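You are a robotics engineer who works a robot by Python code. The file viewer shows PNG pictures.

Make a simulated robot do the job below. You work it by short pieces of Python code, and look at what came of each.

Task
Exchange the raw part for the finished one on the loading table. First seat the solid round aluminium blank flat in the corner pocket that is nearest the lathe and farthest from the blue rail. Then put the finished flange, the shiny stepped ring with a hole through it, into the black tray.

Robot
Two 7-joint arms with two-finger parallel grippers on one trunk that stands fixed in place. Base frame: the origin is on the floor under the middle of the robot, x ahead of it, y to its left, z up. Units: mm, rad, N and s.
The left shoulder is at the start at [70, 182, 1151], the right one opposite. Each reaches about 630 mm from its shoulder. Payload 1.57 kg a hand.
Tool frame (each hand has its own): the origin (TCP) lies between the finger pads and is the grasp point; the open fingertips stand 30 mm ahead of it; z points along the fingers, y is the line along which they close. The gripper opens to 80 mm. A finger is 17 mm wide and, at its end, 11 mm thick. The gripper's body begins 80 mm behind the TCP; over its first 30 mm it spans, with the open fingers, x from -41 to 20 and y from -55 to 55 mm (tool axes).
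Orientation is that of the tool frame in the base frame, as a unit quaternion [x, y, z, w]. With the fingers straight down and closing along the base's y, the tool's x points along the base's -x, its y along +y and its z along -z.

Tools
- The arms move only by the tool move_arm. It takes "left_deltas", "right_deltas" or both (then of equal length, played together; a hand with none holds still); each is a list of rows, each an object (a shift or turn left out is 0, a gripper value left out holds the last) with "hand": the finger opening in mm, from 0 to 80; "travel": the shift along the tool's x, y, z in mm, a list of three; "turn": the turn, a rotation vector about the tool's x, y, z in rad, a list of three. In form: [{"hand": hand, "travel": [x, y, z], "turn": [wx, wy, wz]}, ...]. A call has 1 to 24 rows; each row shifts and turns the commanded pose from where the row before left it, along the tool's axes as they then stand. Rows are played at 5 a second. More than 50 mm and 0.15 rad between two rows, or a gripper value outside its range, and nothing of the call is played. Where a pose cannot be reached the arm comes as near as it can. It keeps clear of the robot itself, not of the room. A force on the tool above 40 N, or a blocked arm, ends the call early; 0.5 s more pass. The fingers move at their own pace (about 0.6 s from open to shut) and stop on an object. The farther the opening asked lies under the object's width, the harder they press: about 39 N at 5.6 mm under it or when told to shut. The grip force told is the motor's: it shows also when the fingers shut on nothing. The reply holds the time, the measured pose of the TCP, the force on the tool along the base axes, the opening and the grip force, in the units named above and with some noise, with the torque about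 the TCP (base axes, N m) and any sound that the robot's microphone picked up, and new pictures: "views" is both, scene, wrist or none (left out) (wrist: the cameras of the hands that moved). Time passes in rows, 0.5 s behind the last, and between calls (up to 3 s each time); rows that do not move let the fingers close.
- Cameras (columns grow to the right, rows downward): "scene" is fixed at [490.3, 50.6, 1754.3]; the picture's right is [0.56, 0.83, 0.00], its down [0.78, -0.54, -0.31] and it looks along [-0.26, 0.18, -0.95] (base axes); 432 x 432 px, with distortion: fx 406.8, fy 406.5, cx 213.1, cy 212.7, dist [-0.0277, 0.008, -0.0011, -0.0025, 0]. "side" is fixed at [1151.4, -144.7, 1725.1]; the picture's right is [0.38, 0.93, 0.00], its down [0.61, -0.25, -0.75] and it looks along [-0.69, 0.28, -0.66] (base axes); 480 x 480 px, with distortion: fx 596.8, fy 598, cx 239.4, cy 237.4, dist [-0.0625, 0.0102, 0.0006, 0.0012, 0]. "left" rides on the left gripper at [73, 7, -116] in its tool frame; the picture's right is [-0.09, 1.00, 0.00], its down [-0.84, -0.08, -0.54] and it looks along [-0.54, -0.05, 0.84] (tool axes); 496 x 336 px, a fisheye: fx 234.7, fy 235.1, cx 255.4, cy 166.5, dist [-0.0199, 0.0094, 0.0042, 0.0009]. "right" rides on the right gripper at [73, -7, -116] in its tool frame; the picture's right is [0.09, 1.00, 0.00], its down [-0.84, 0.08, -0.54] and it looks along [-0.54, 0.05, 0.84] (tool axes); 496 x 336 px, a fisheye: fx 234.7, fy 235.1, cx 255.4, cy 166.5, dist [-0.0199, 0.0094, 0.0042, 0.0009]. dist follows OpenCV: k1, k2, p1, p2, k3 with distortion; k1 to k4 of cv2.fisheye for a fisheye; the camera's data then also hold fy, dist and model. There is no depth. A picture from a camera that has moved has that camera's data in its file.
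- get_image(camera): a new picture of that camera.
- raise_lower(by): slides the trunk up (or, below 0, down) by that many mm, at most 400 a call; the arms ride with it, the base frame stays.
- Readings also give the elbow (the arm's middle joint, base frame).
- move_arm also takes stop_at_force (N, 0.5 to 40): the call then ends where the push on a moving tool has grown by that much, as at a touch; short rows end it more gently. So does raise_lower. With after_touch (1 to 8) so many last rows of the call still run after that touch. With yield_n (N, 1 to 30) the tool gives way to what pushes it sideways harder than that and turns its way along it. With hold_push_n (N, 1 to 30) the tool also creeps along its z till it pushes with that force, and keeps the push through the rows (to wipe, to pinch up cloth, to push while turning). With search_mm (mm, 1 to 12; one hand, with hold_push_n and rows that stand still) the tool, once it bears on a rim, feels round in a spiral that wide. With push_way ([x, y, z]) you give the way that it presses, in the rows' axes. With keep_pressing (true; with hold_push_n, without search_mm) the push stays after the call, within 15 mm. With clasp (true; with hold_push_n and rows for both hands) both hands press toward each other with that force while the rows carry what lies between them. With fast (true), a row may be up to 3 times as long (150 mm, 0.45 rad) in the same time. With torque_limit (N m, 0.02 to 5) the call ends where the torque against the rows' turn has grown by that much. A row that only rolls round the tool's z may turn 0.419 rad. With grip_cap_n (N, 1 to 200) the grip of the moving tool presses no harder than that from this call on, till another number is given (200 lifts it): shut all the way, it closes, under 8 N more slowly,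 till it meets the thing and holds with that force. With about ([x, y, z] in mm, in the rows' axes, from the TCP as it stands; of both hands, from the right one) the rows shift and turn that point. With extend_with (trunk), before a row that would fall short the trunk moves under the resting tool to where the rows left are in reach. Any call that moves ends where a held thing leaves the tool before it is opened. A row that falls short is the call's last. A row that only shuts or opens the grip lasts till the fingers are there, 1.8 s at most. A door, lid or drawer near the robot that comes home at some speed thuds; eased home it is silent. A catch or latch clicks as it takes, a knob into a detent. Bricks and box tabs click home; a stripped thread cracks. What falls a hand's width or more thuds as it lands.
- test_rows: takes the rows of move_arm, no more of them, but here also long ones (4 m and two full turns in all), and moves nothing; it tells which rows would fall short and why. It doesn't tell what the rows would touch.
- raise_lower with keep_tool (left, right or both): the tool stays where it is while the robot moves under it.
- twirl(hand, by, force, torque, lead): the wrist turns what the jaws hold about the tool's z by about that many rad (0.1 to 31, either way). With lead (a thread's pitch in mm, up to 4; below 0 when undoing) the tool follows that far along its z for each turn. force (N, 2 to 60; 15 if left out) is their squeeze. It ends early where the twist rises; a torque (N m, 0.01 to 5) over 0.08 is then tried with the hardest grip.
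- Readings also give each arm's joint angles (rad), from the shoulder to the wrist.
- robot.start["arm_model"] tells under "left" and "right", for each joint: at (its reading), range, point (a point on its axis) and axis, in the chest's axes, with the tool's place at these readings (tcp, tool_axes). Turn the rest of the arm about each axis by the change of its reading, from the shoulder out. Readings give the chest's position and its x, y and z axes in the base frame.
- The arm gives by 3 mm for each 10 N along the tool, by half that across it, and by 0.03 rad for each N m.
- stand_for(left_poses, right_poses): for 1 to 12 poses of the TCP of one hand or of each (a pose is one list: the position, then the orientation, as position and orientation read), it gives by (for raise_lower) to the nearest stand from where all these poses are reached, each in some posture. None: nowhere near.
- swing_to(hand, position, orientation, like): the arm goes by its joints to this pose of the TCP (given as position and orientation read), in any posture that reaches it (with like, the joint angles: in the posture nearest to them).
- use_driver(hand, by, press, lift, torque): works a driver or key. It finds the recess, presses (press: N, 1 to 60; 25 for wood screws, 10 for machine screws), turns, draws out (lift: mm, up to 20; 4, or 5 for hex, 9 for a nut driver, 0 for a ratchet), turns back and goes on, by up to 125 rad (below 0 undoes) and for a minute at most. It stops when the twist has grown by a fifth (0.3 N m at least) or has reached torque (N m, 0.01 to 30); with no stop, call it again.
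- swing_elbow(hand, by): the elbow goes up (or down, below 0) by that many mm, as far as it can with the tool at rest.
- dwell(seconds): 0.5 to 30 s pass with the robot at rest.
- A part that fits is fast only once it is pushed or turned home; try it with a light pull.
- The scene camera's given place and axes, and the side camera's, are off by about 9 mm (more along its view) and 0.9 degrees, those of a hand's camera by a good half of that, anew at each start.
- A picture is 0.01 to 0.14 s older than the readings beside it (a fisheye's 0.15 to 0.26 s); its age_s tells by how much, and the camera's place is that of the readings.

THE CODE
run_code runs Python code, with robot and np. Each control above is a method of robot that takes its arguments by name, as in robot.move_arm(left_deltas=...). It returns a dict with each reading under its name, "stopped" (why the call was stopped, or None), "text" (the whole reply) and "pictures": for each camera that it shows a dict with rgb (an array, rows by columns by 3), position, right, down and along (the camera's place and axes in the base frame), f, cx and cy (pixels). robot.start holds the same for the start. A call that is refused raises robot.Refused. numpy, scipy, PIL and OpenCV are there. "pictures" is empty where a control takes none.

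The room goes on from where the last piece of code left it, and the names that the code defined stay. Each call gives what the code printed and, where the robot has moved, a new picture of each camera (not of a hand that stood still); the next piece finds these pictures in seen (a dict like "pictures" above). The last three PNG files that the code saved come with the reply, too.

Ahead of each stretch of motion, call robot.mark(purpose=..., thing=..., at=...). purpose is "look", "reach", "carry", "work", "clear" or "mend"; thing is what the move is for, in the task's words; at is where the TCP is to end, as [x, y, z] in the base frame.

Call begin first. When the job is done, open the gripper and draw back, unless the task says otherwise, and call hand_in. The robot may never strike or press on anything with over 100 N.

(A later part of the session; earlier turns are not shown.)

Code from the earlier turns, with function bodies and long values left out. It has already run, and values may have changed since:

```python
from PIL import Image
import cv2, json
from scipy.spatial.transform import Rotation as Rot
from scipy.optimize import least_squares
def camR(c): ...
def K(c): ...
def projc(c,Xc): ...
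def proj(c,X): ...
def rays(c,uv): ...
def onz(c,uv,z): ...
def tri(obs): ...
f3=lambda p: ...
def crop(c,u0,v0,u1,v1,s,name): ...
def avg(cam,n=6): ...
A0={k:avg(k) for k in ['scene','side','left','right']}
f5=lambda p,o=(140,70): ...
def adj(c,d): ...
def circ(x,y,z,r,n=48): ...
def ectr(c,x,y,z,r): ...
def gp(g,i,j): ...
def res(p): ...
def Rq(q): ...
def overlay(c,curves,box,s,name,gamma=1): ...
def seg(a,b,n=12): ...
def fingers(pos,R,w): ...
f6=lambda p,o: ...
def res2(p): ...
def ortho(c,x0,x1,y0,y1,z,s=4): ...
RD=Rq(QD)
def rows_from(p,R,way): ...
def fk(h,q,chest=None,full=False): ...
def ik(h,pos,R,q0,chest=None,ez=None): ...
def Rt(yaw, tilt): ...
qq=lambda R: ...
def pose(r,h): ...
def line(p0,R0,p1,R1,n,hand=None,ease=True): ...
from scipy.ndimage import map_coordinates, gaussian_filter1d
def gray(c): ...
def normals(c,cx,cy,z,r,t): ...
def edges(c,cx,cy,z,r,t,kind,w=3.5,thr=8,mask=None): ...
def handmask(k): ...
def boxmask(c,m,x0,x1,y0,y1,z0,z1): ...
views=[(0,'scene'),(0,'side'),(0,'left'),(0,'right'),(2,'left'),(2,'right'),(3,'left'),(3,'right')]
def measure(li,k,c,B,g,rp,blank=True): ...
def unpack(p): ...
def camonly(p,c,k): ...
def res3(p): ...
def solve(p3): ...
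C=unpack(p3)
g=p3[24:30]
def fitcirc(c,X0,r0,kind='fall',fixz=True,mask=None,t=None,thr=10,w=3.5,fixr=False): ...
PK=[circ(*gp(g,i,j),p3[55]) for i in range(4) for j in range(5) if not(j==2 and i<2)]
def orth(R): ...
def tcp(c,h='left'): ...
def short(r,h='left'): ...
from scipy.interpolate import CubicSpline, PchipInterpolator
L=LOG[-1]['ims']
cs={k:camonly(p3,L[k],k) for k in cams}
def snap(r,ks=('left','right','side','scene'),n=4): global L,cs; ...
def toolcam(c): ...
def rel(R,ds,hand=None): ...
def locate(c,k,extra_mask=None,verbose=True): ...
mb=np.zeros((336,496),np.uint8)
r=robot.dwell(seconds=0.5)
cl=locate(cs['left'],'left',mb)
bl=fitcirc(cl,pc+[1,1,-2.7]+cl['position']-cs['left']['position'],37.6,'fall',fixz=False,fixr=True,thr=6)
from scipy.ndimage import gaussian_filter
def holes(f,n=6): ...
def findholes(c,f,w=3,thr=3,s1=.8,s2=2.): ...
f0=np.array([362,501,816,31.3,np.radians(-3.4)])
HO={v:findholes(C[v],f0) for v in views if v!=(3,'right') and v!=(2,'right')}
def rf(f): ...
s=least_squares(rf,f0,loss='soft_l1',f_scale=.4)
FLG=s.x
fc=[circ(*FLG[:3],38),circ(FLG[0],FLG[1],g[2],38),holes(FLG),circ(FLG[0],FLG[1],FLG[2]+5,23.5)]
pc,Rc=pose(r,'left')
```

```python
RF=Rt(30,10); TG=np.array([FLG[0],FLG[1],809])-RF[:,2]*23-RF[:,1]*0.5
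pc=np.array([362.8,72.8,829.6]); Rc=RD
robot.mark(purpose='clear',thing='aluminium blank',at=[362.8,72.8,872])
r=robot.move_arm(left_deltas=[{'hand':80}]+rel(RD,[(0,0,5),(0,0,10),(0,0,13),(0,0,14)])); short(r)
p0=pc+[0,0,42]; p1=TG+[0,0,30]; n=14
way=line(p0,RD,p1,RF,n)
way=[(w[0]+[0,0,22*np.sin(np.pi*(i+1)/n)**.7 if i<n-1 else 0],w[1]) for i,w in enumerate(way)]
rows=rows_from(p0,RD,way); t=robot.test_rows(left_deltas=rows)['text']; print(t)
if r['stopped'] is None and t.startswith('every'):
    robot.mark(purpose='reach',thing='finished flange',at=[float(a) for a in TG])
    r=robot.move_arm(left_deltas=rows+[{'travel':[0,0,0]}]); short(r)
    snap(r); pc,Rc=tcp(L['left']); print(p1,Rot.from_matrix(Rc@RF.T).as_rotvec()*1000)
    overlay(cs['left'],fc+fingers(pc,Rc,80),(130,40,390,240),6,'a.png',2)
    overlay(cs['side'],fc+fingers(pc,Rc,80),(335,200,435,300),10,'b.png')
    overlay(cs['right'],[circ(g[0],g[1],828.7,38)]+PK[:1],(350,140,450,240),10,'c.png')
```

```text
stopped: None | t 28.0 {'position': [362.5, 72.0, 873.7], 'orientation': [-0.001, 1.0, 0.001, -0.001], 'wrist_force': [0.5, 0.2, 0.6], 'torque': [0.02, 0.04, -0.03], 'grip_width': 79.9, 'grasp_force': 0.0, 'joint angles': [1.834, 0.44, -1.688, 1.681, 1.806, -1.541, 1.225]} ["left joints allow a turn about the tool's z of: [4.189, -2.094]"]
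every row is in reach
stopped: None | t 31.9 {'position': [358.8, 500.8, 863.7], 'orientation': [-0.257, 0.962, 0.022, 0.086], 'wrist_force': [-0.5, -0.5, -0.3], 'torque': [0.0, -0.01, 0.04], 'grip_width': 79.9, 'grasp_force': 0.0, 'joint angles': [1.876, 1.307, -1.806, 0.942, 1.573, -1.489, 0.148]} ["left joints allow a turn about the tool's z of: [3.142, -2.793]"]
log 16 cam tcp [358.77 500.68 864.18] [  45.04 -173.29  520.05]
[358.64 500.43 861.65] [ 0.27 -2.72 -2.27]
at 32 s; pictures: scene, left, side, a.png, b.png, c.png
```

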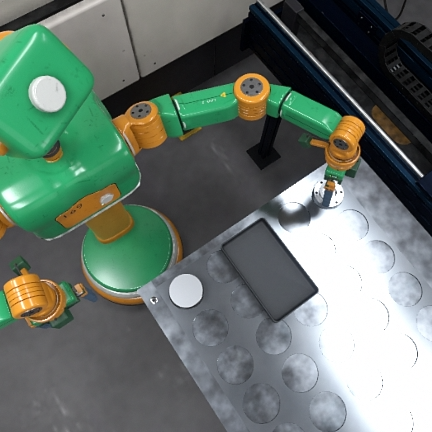

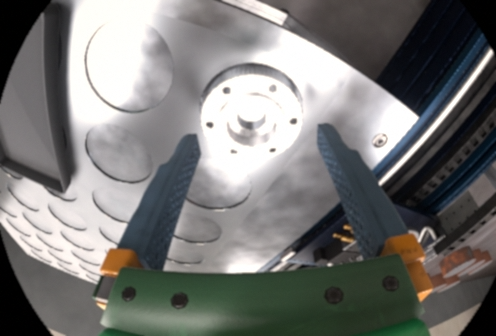

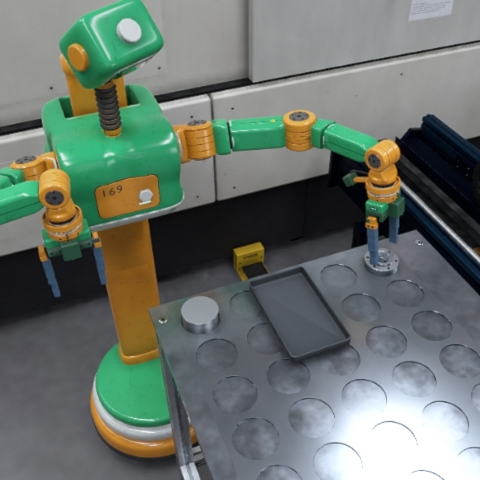

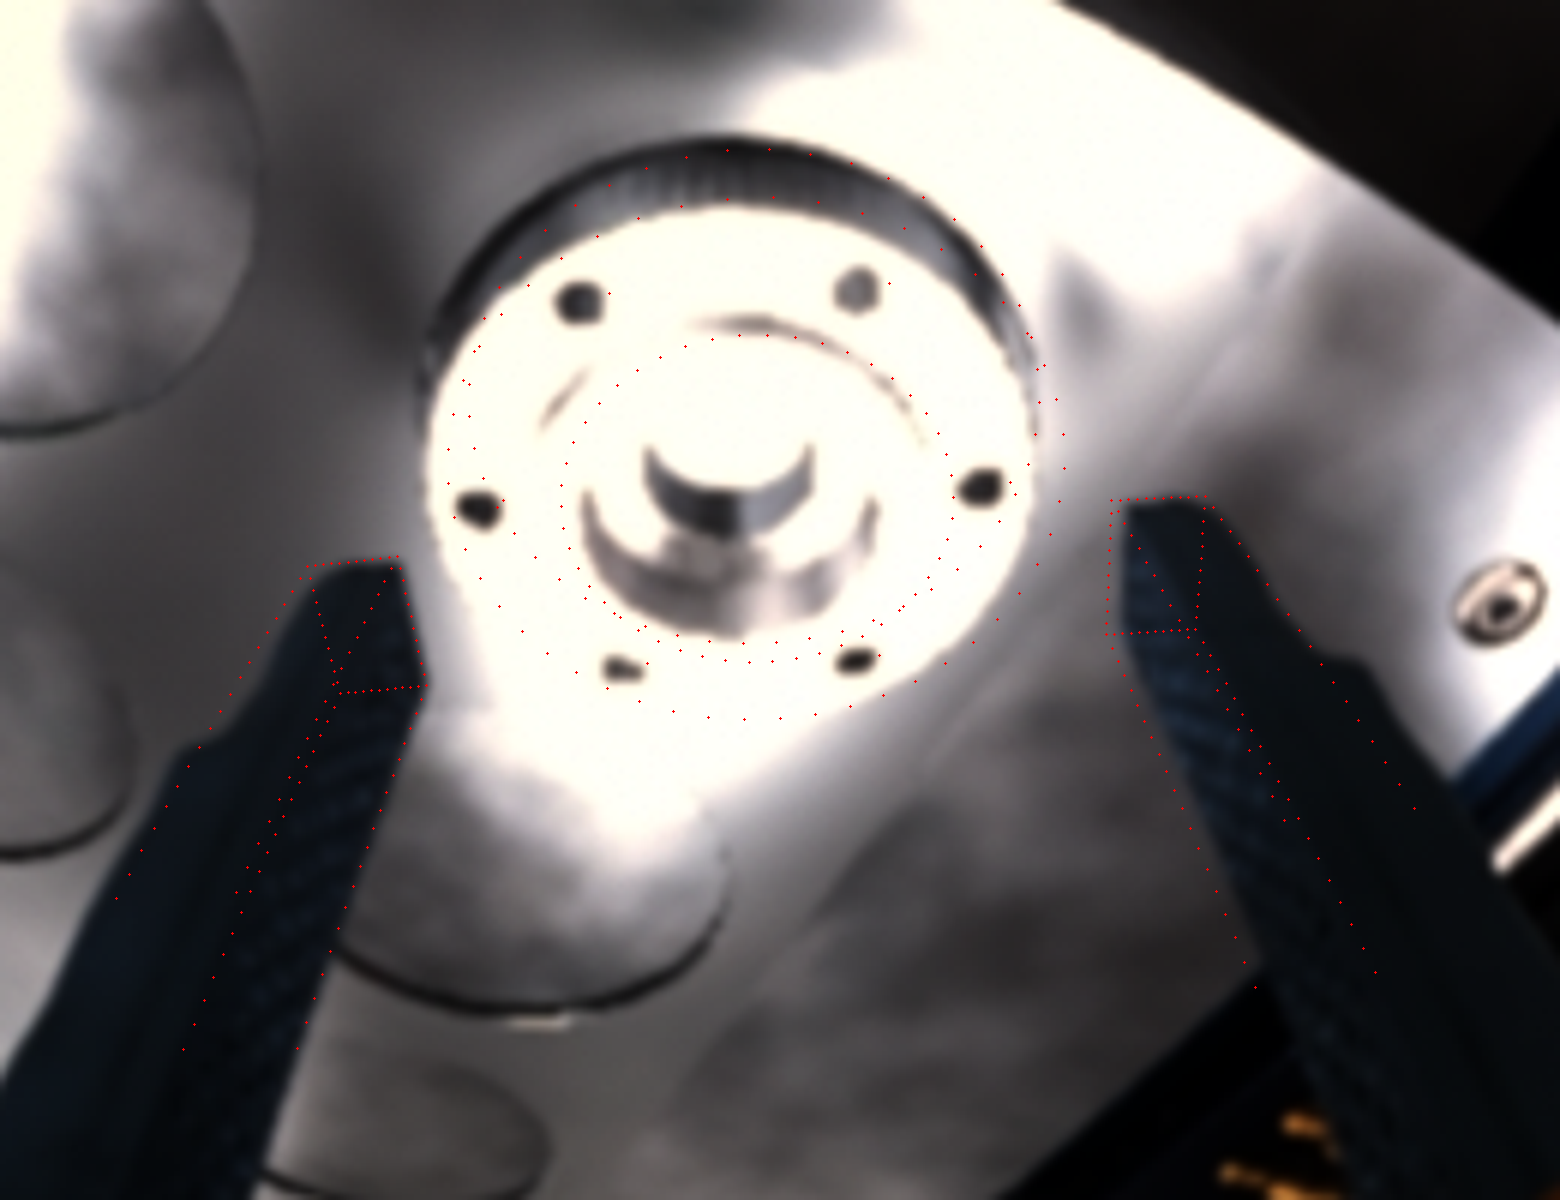

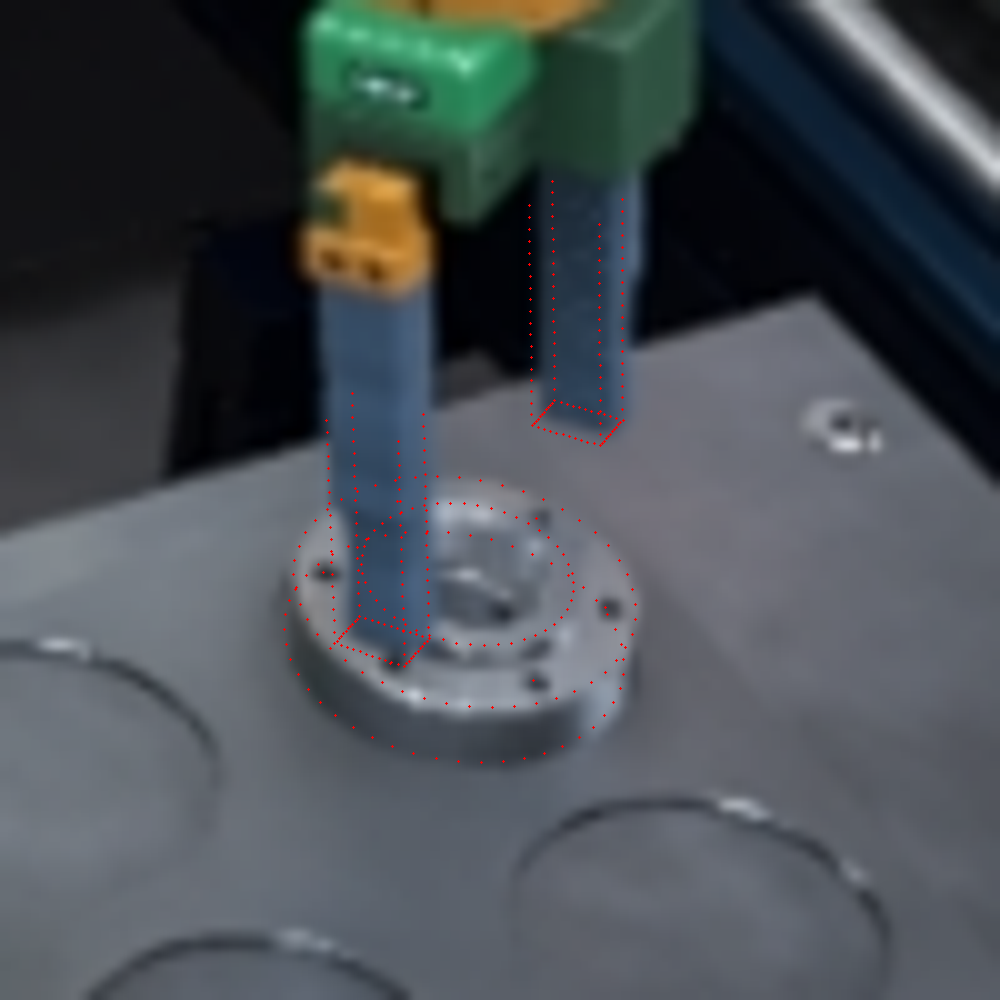

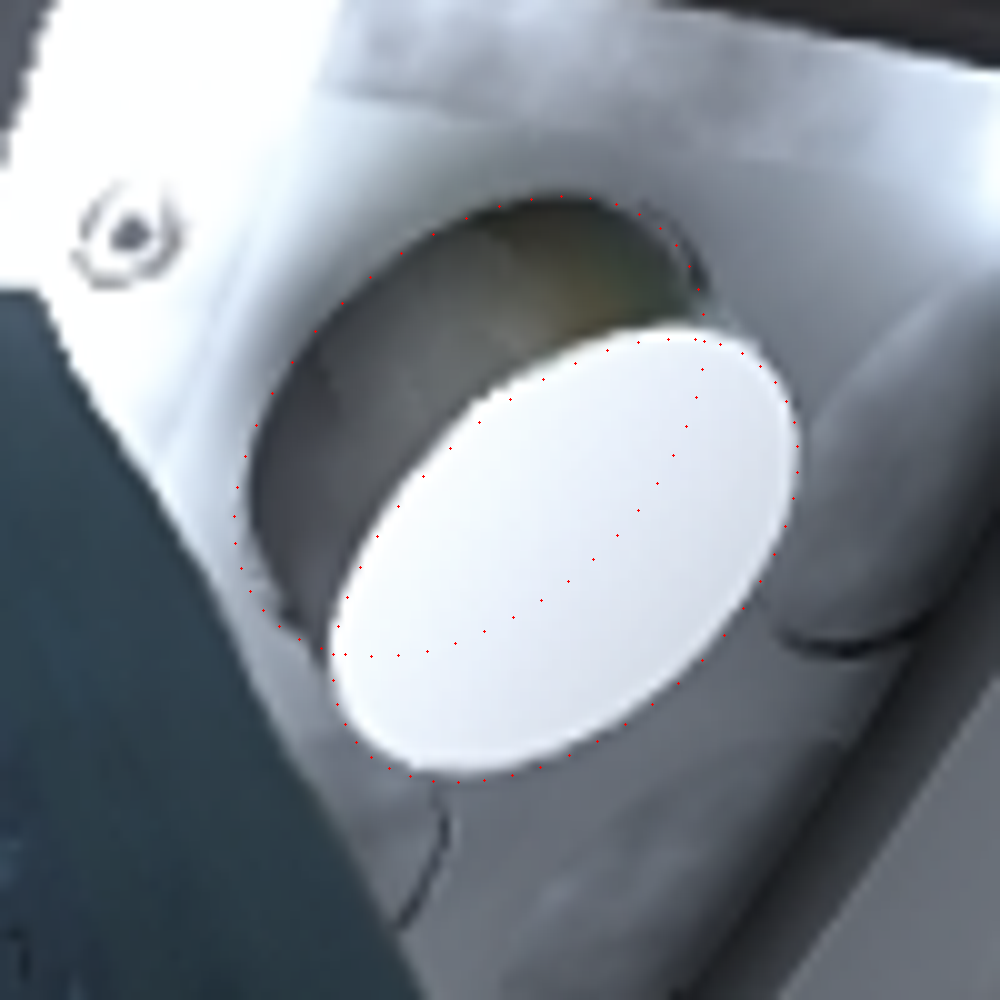

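```python
def fitflange(c,f,w=6):
    o=findholes(c,f,w=w,thr=4,s1=2,s2=5)
    s=least_squares(lambda x:np.concatenate([proj(c,holes([x[0],x[1],x[2],FLG[3],x[3]])[i])[0]-uv for i,uv in o]),[f[0],f[1],f[2],f[4]])
    x=s.x; print('flange',x,len(o),np.abs(s.fun).max()); return np.array([x[0],x[1],x[2],FLG[3],x[3]])
f1=fitflange(cs['left'],FLG)
print(fitcirc(cs['left'],f1[:3],38,'fall',thr=10,w=2.5))
cl=locate(cs['left'],'left'); f2=fitflange(cl,FLG)
T1=np.array([f1[0],f1[1],f1[2]-6.4])-RF[:,2]*23-RF[:,1]*0.95; print(T1,T1-pc)
```

```text
Traceback (most recent call last):
  File "code26", line 6, in <module>
    f1=fitflange(cs['left'],FLG)
  File "code26", line 4, in fitflange
    s=least_squares(lambda x:np.concatenate([proj(c,holes([x[0],x[1],x[2],FLG[3],x[3]])[i])[0]-uv for i,uv in o]),[f[0],f[1],f[2],f[4]])
  File "code26", line 4, in <lambda>
    s=least_squares(lambda x:np.concatenate([proj(c,holes([x[0],x[1],x[2],FLG[3],x[3]])[i])[0]-uv for i,uv in o]),[f[0],f[1],f[2],f[4]])
                             ~~~~~~~~~~~~~~^^^^^^^^^^^^^^^^^^^^^^^^^^^^^^^^^^^^^^^^^^^^^^^^^^^^^^^^^^^^^^^^^^^^^^
ValueError: need at least one array to concatenate
at 32 s; pictures: none, as the robot has not moved
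```

```python
def findholes2(c,f,w=6):
    Gm=gray(c); dg=gaussian_filter(Gm,4)-gaussian_filter(Gm,2); out=[]
    o=np.mgrid[-w:w+.01:.1,-w:w+.01:.1].reshape(2,-1).T
    for i,a in enumerate(proj(c,holes(f))):
        v=map_coordinates(dg,(a+o).T[::-1],order=3); k=v.argmax()
        if v[k]>4 and np.abs(o[k]).max()<w-.2: out.append((i,a+o[k]))
    return out
def fitflange(c,f,w=7):
    o=findholes2(c,f,w)
    s=least_squares(lambda x:np.concatenate([proj(c,holes([x[0],x[1],x[2],FLG[3],x[3]])[i])[0]-uv for i,uv in o]),[f[0],f[1],f[2],f[4]],loss='soft_l1',f_scale=.4)
    x=s.x; print('flange',x,len(o),np.abs(s.fun).max()); return np.array([x[0],x[1],x[2],FLG[3],x[3]])
f1=fitflange(cs['left'],FLG)
print(fitcirc(cs['left'],f1[:3],38,'fall',thr=10,w=2.5))
cl=locate(cs['left'],'left'); f2=fitflange(cl,FLG)
T1=np.array([f1[0],f1[1],f1[2]-6.4])-RF[:,2]*23-RF[:,1]*0.95; print(T1,T1-pc)
```

```text
flange [364.3  500.25 815.31  -0.05] 6 0.40202262321386684
(array([364.2 , 500.36, 815.31,  37.91]), 52, 0.2)
left shift [-1.82  1.98 -0.31] [0.73 3.7  2.25] 76 0.11552196495548582
flange [362.16 502.86 814.82  -0.05] 6 0.37441103291649824
[361.31 497.43 831.56] [  2.55  -3.25 -32.62]
at 32 s; pictures: none, as the robot has not moved
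```

```python
robot.mark(purpose='reach',thing='finished flange',at=[361.3,497.4,832.5])
r=robot.move_arm(left_deltas=rel(RF,[(2.3,-3.0,-6),(0,0,-11.5),(0,0,-12.3)]),stop_at_force=6); short(r)
snap(r,('left','side'),3); pc,Rc=tcp(L['left'])
f3_=fitflange(cs['left'],f1); print('in tool',Rc.T@(f3_[:3]-pc))
overlay(cs['left'],[circ(*f3_[:3],38)],(130,40,390,240),5,'a.png',1.5)
overlay(cs['side'],[],(335,200,435,300),10,'b.png')
```

```text
stopped: None | t 33.6 {'position': [361.1, 498.0, 833.2], 'orientation': [-0.257, 0.962, 0.022, 0.086], 'wrist_force': [-0.2, 0.8, 0.6], 'torque': [0.02, -0.04, -0.02], 'grip_width': 79.9, 'grasp_force': 0.1, 'joint angles': [1.773, 1.321, -1.819, 0.983, 1.609, -1.381, 0.18]} ["left joints allow a turn about the tool's z of: [3.142, -2.793]"]
log 17 cam tcp [359.02 497.07 832.61] [  44.88 -171.46  519.41]
flange [361.55 500.88 812.17  -0.05] 6 0.9383665716037513
in tool [-0.46  2.06 20.84]
at 34 s; pictures: scene, left, side, a.png, b.png
```

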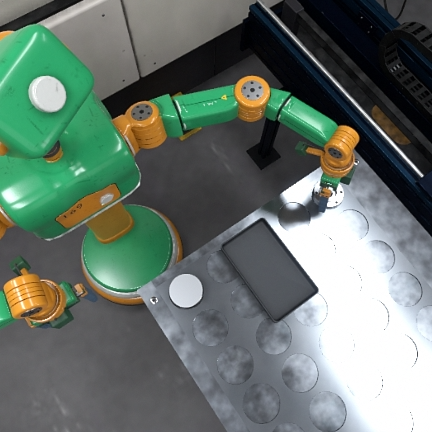

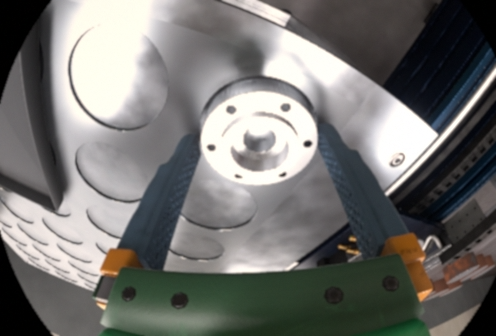

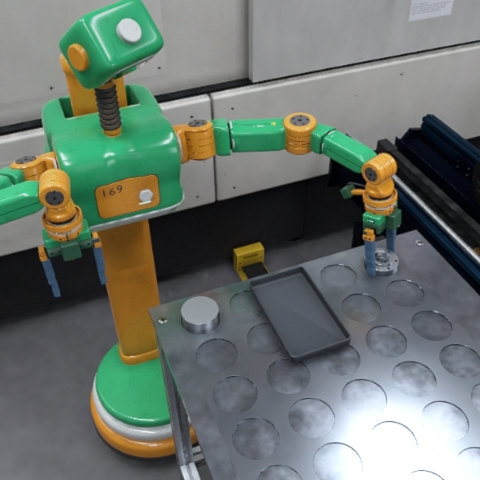

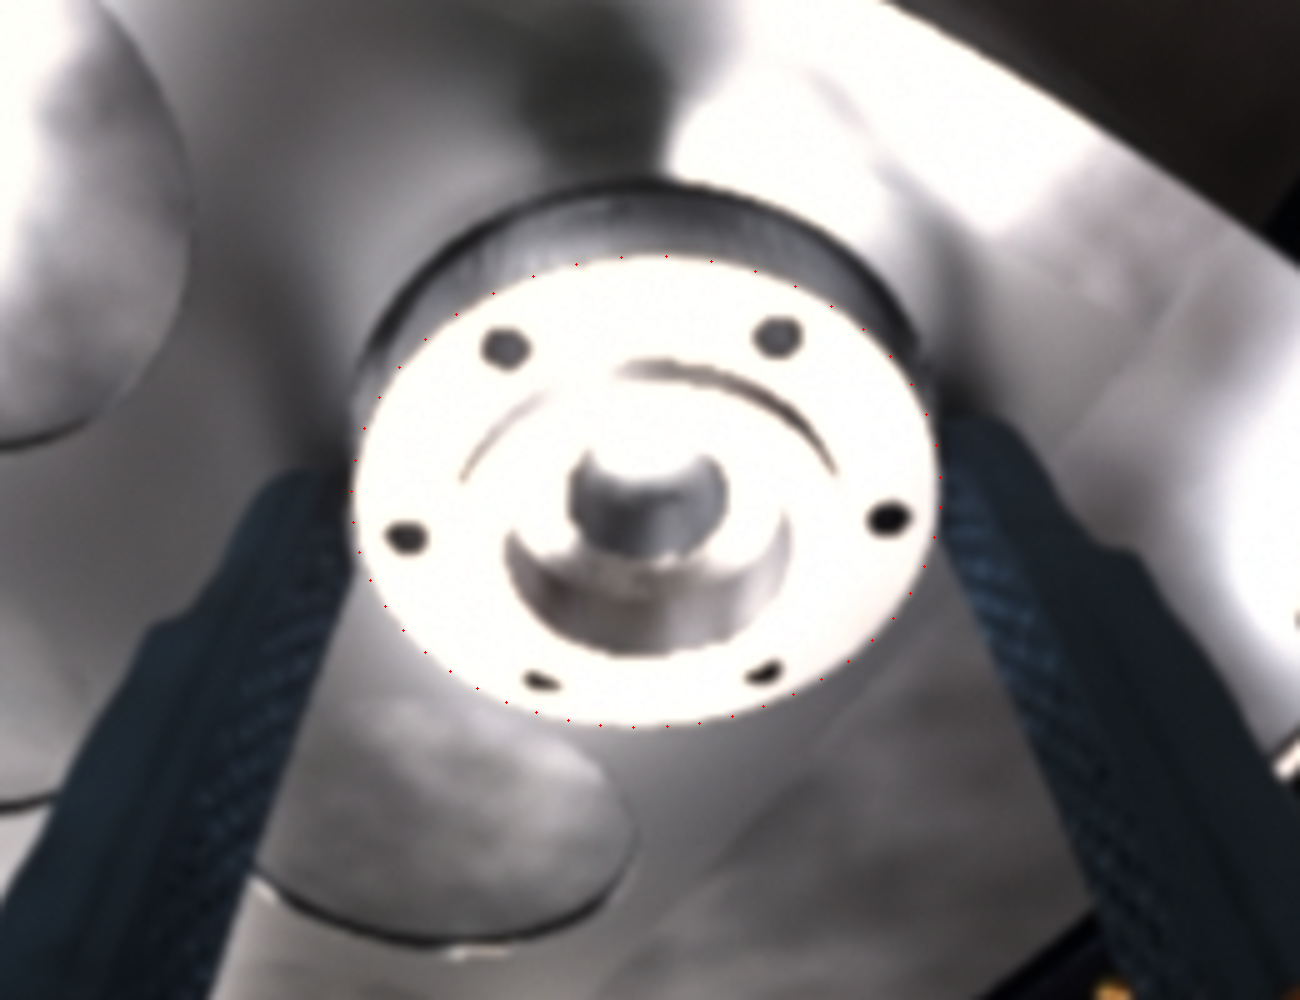

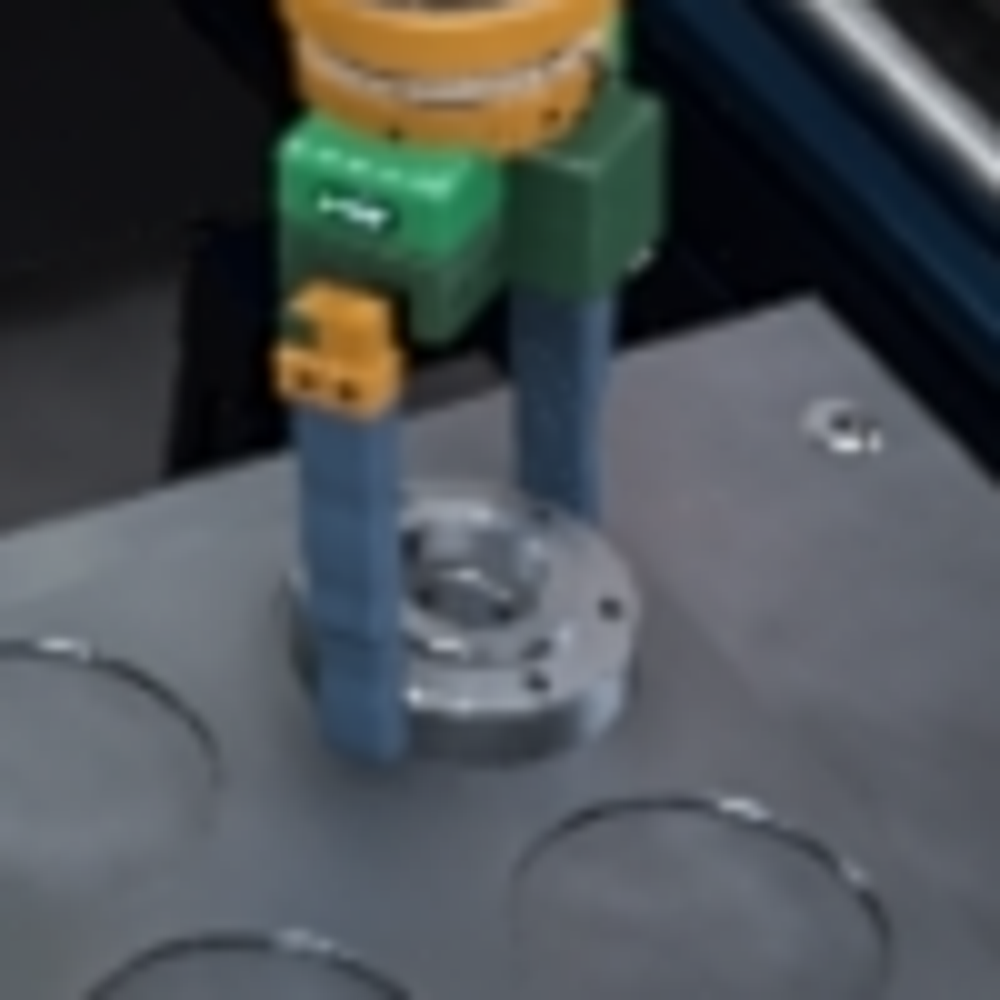

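```python
r=robot.move_arm(left_deltas=rel(RF,[(-.3,.5,-1.3)])+[{'hand':0}]); short(r)
snap(r,('left',),2); pc,Rc=tcp(L['left'])
f4=fitflange(cs['left'],f1); FT=Rc.T@(f4[:3]-pc); print('in tool',FT)
def held():
    pc,Rc=tcp(L['left']); f=f4.copy(); f[:3]=pc+Rc@FT; f=fitflange(cs['left'],f); print('in tool',Rc.T@(f[:3]-pc)); return f
if r['left_grip_width']>70 and r['stopped'] is None:
    robot.mark(purpose='carry',thing='finished flange',at=[426,259,838])
    r=robot.move_arm(left_deltas=rel(RF,[(0,0,3),(0,0,5),(0,0,5),(0,0,3)])); short(r)
    snap(r,('left','side'),2); f=held()
    overlay(cs['side'],[],(335,200,435,300),8,'b.png')
```

```text
stopped: None | t 34.6 {'position': [360.9, 498.0, 832.9], 'orientation': [-0.257, 0.962, 0.023, 0.085], 'wrist_force': [-0.7, -0.1, 1.9], 'torque': [0.1, 0.05, 0.0], 'grip_width': 75.2, 'grasp_force': 39.0, 'joint angles': [1.768, 1.316, -1.819, 0.972, 1.611, -1.379, 0.175]} ["left joints allow a turn about the tool's z of: [3.142, -2.793]"]
log 18 cam tcp [358.84 497.19 832.28] [  45.5  -169.84  519.36]
flange [362.39 500.31 813.54  -0.05] 6 1.0143061260110358
in tool [-1.32  0.94 19.26]
stopped: None | t 35.8 {'position': [359.5, 497.7, 846.8], 'orientation': [-0.257, 0.962, 0.022, 0.083], 'wrist_force': [0.2, -0.5, -1.7], 'torque': [-0.02, 0.04, -0.02], 'grip_width': 75.2, 'grasp_force': 38.3, 'joint angles': [1.813, 1.321, -1.796, 0.981, 1.583, -1.44, 0.178]} ["left joints allow a turn about the tool's z of: [3.142, -2.793]"]
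log 19 cam tcp [359.37 498.46 847.47] [  44.99 -168.74  518.69]
flange [362.95 501.61 828.64  -0.06] 6 0.9196341806493251
in tool [-1.37  0.96 19.36]
at 36 s; pictures: scene, left, side, b.png
```

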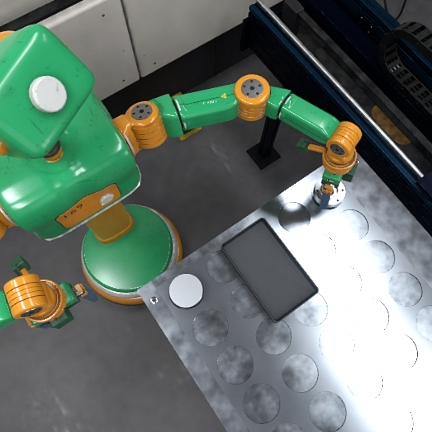

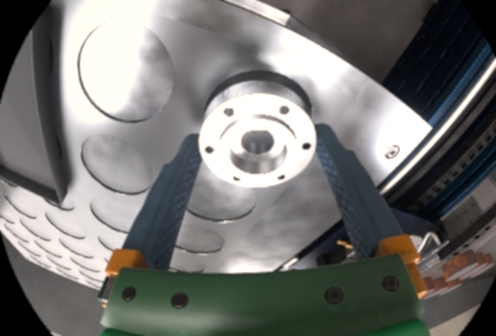

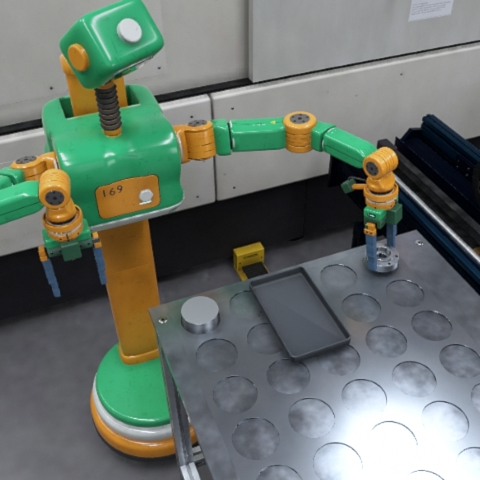

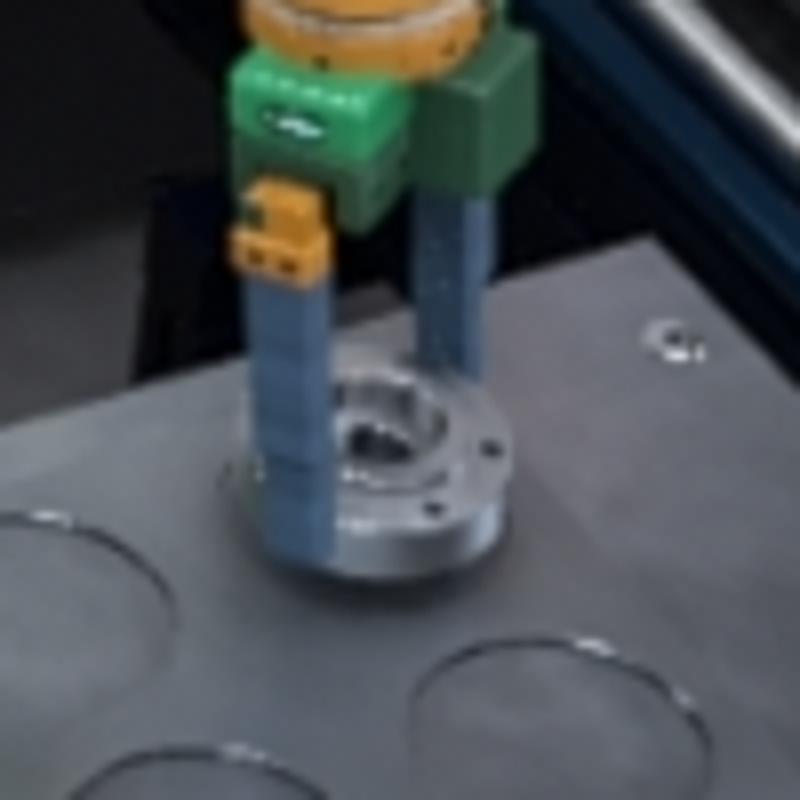

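```python
p0=np.array([359.8,498,847.5]); p1=np.array([425,258.5,852]); n=20
way=[]
for i in range(1,n+1):
    s=i/n; s=.35*s+.65*(3*s*s-2*s**3); q=p0+(p1-p0)*s
    q[2]=float(PchipInterpolator([258.5,264,274,300,385,440,498],[858,865,869,870,869,860,847.5])(q[1])); way.append((q,RF))
way.append((p1,RF))
rows=rows_from(p0,RF,way); t=robot.test_rows(left_deltas=rows)['text']; print(t)
if t.startswith('every'):
    robot.mark(purpose='carry',thing='finished flange',at=[425,258.5,839])
    r=robot.move_arm(left_deltas=rows); short(r)
    snap(r,('left','side','right'),2); f=held()
    overlay(cs['side'],[],(240,230,360,370),7,'b.png')
```

```text
every row is in reach
stopped: None | t 40.4 {'position': [426.7, 256.5, 852.9], 'orientation': [-0.257, 0.962, 0.022, 0.085], 'wrist_force': [-0.4, 1.3, -2.5], 'torque': [0.0, 0.01, -0.04], 'grip_width': 75.2, 'grasp_force': 38.9, 'joint angles': [1.785, 0.92, -1.759, 1.588, 1.534, -1.482, 1.187]} ["left joints allow a turn about the tool's z of: [4.189, -1.745]"]
log 20 cam tcp [426.17 256.64 851.19] [  42.75 -172.72  520.22]
flange [429.8  259.72 832.38  -0.05] 6 0.7947519781008623
in tool [-1.32  0.93 19.33]
at 40 s; pictures: scene, left, side, b.png
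```

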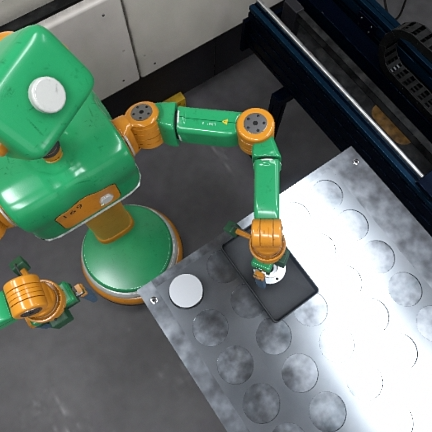

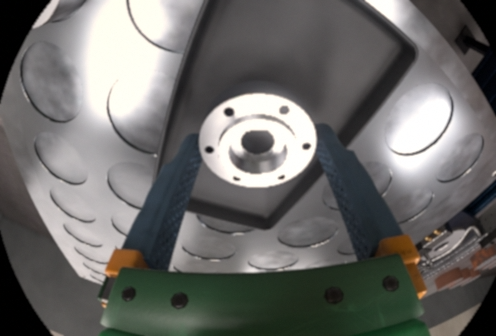

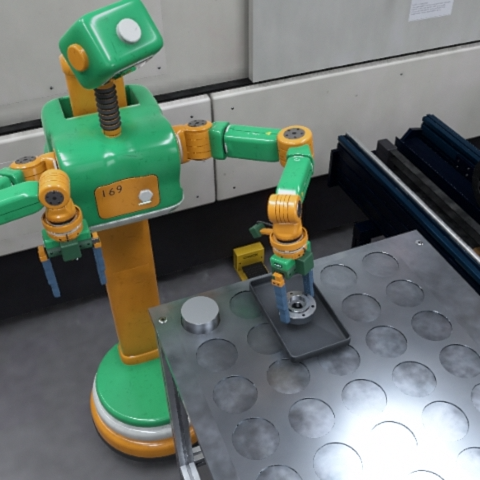

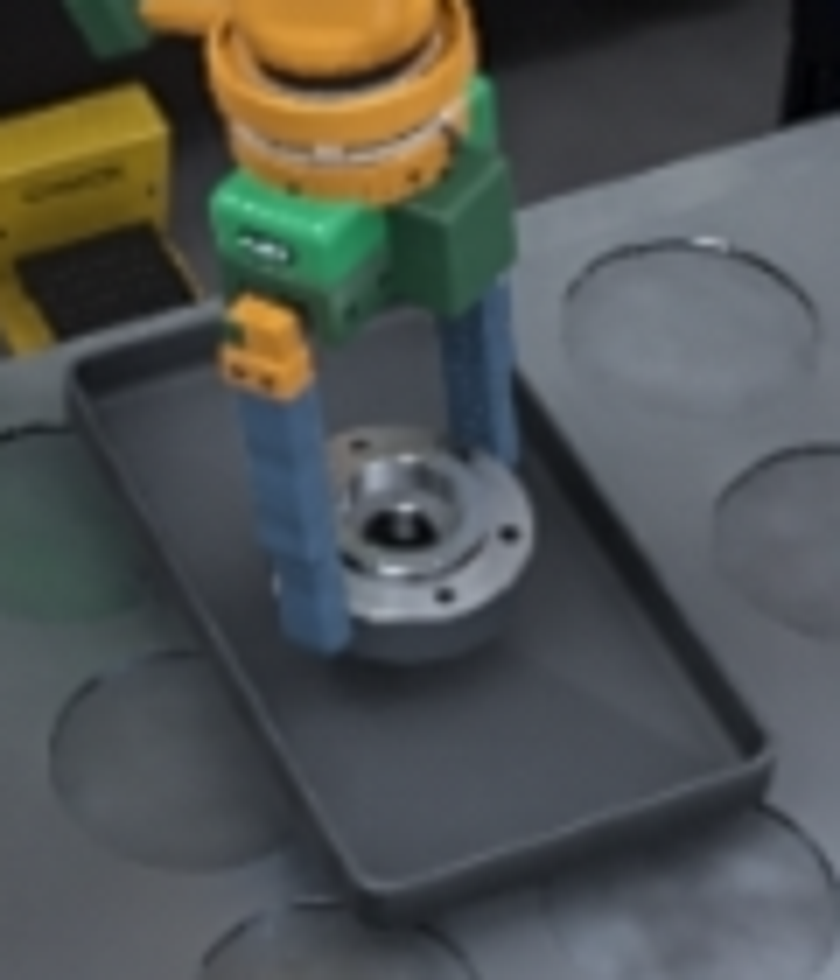

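```python
r=robot.move_arm(left_deltas=rel(RF,[(0,.5,-4.5),(0,.5,-4),(0,0,-2.5),(0,0,-2),(0,0,-2),(0,0,-2),(0,0,-2)]),stop_at_force=4); short(r)
if r['stopped'] and 'force' in r['stopped'] and 834<r['left_position'][2]<842:
    robot.mark(purpose='clear',thing='finished flange',at=[398,262,965])
    r=robot.move_arm(left_deltas=[{'hand':80}]+rel(RF,[(0,0,5),(0,0,11),(-1,0,18),(-6,1,28),(-10,2,32),(-8,1,22),(-3,1,10)])+[{'travel':[0,0,0]}]); short(r)
    snap(r)
    for k in('scene','side','right'):
        print(k,fitcirc(cs[k],[g[0],g[1],829],38,'abs' if k=='side' else 'fall',thr=4,w=2.5))
    crop(L['side'],150,230,410,380,6,'a.png'); crop(L['scene'],140,160,360,340,6,'b.png')
    d=np.abs(L['side']['rgbf']-A0['side']['rgbf']).mean(2)
    Image.fromarray(np.clip(d*5,0,255).astype(np.uint8)[220:400,160:420]).resize((1040,720)).save('c.png')
```

```text
stopped: stopped in row 5 (left hand): the force on the tool changed by as much as was asked; the commanded pose now lies on the row's line, as far along as the tool got | t 41.9 {'position': [425.9, 258.6, 841.1], 'orientation': [-0.257, 0.962, 0.022, 0.085], 'wrist_force': [-0.1, 0.2, -1.2], 'torque': [0.01, 0.04, 0.0], 'grip_width': 75.2, 'grasp_force': 39.0, 'joint angles': [1.756, 0.93, -1.766, 1.593, 1.513, -1.45, 1.187]} ["left joints allow a turn about the tool's z of: [4.189, -1.745]", "stopped in row 5 (left hand): the force on the tool changed by as much as was asked; the commanded pose now lies on the row's line, as far along as the tool got"]
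stopped: None | t 44.9 {'position': [398.6, 265.1, 966.4], 'orientation': [-0.257, 0.962, 0.022, 0.085], 'wrist_force': [-0.2, 1.3, 0.4], 'torque': [0.0, -0.01, 0.0], 'grip_width': 80.2, 'grasp_force': 0.1, 'joint angles': [2.039, 0.934, -1.597, 1.552, 1.682, -1.848, 1.136]} ["left joints allow a turn about the tool's z of: [4.014, -1.92]"]
log 21 cam tcp [397.27 264.48 966.42] [  43.88 -171.67  522.21]
scene (array([362.06,  72.1 , 829.  ,  38.05]), 72, 0.05)
side (array([364.19,  72.3 , 829.  ,  38.33]), 72, 0.09)
right (array([360.2 ,  71.06, 829.  ,  37.83]), 72, 0.1)
at 45 s; pictures: scene, left, side, a.png, b.png, c.png
```

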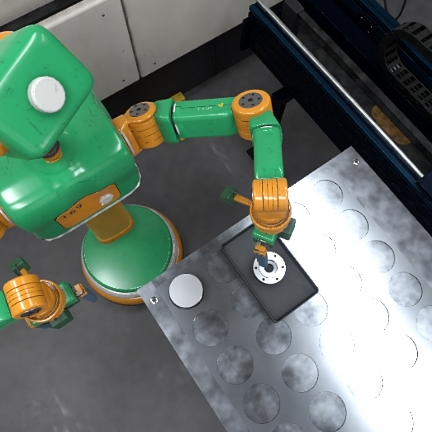

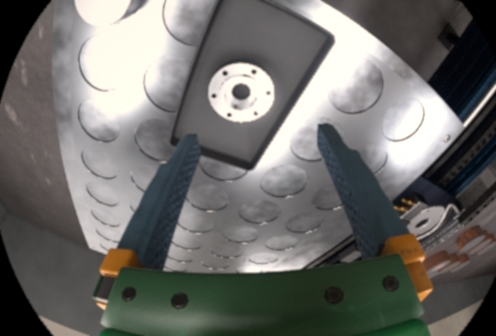

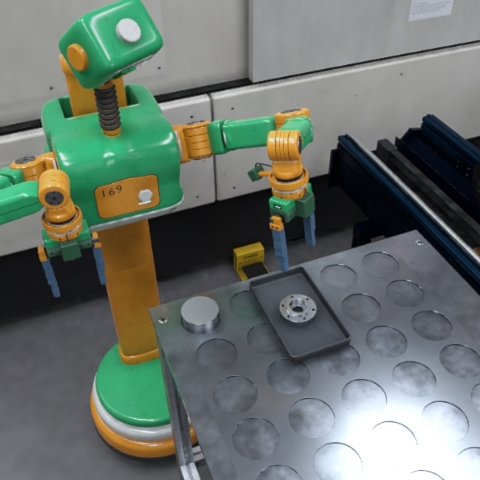

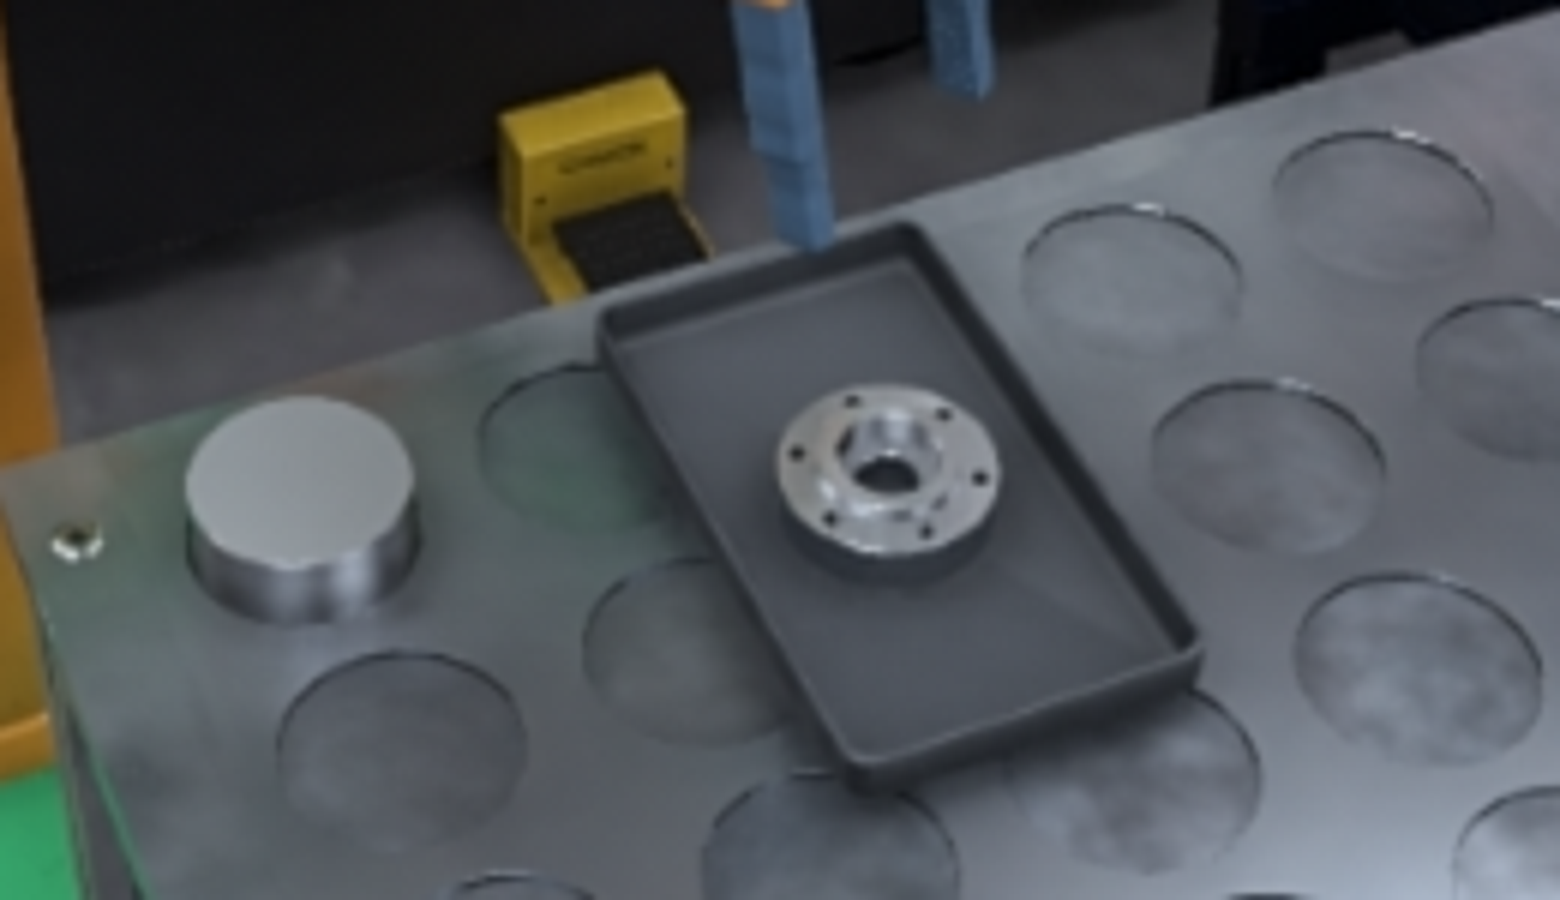

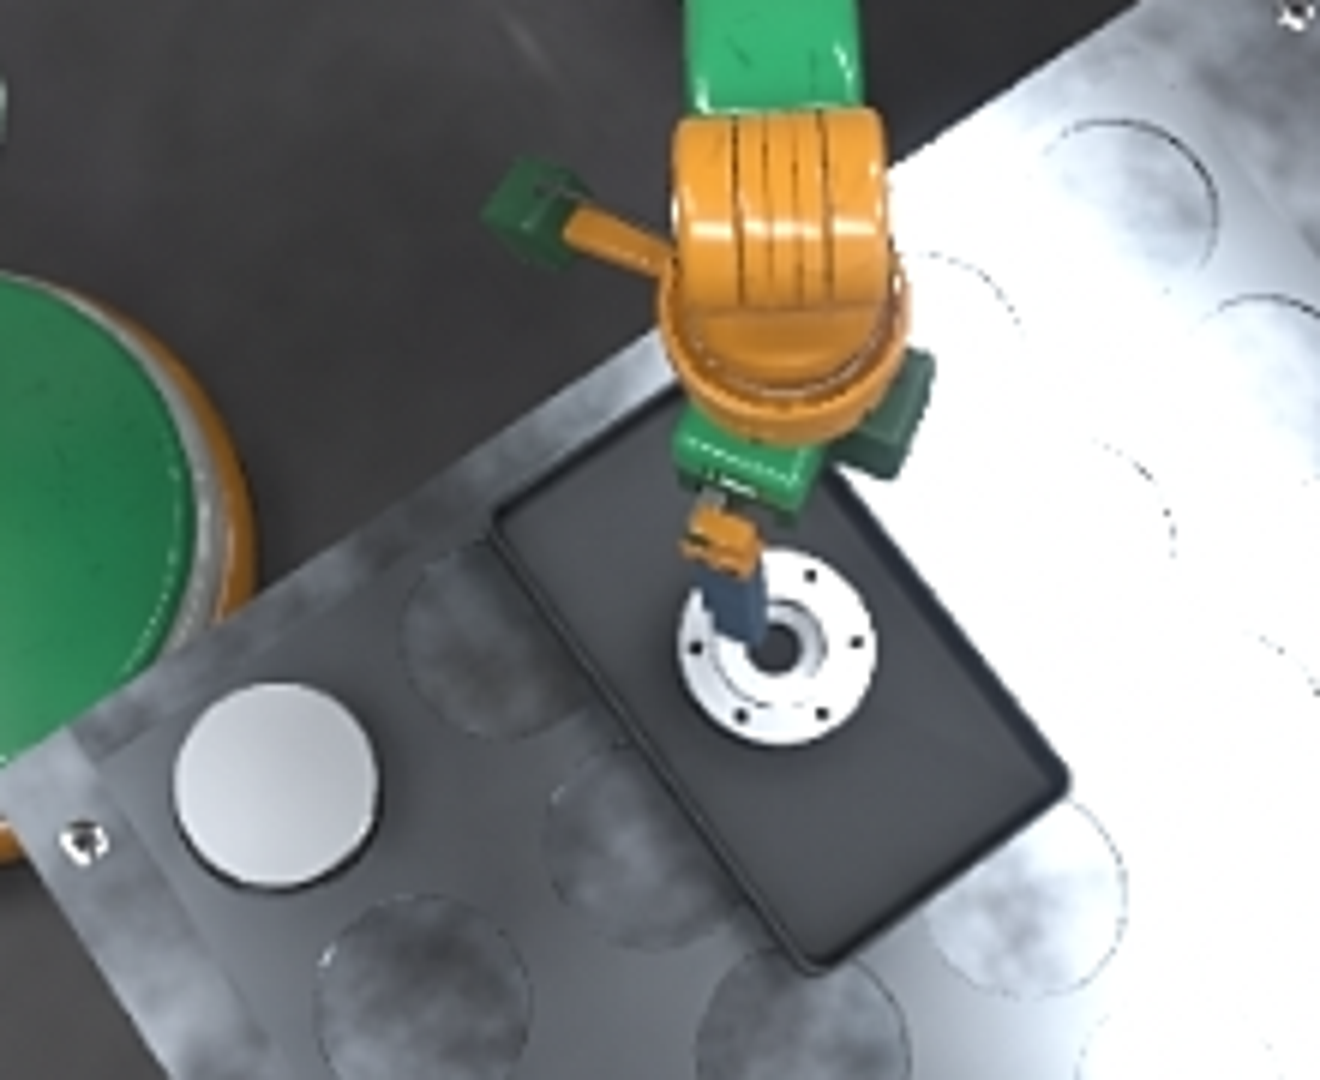

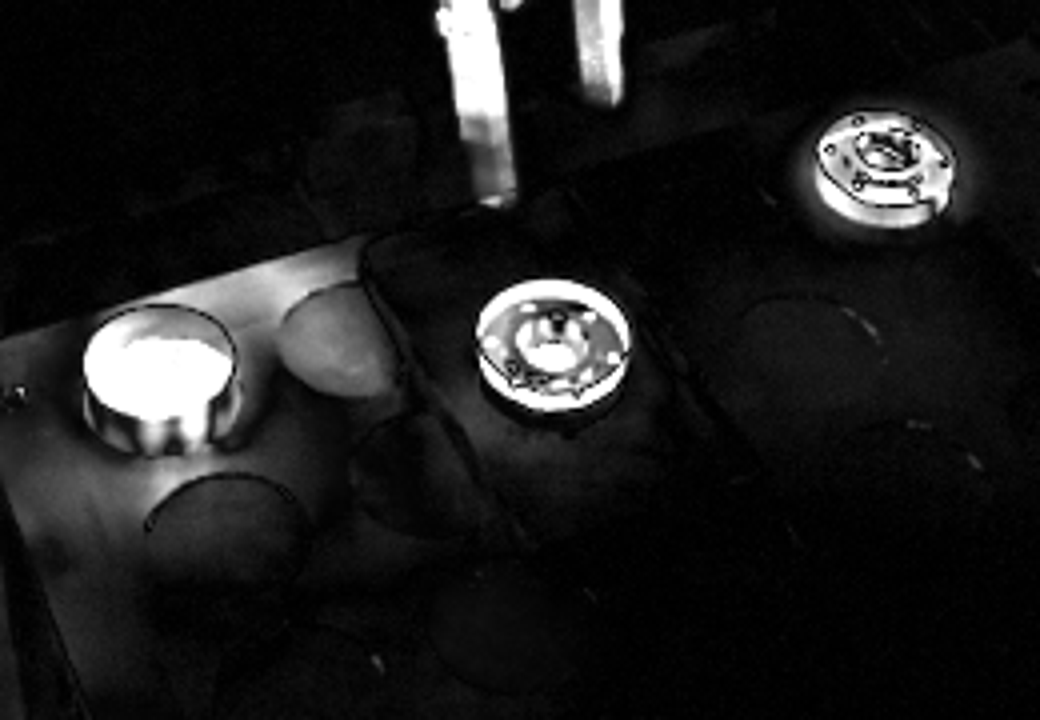

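```python
mr=np.zeros((336,496),np.uint8); cv2.circle(mr,(402,188),36,1,-1)
cc={'right':locate(cs['right'],'right',mr),'side':C[0,'side']|{'rgb':L['side']['rgb'],'rgbf':L['side']['rgbf']},'scene':C[0,'scene']|{'rgb':L['scene']['rgb'],'rgbf':L['scene']['rgbf']}}
tt=np.linspace(0,2*np.pi,72,endpoint=False)
ee={k:edges(c,g[0],g[1],828.5,38,tt,'abs' if k=='side' else 'fall',w=2.5,thr=4) for k,c in cc.items()}
def ft(x):
    o=[]
    for n,(k,e) in enumerate(ee.items()):
        X=np.stack([38*np.cos(e[:,0]),38*np.sin(e[:,0]),0*e[:,0]],1)@Rot.from_rotvec([x[3],x[4],0]).as_matrix().T+x[:3]
        o.append(((proj(cc[k],X)-e[:,1:3])*e[:,3:5]).sum(1)+x[5+n])
    return np.concatenate(o)
s=least_squares(ft,[g[0],g[1],828.5,0,0,0,0,0],loss='soft_l1',f_scale=.3)
print('top centre',s.x[:3],'pocket',g[:2],'tilt deg',np.degrees(s.x[3:5]),np.median(np.abs(s.fun)))
```

```text
right shift [0.6  0.57 0.92] [ 1.1  -3.17  0.32] 110 0.11042571030819333
top centre [362.24  72.45 827.67] pocket [362.69  72.22] tilt deg [ 0.53 -0.06] 0.09676880673239208
at 45 s; pictures: none, as the robot has not moved
```

Request:
hand_in()

```text
Handed in.
```

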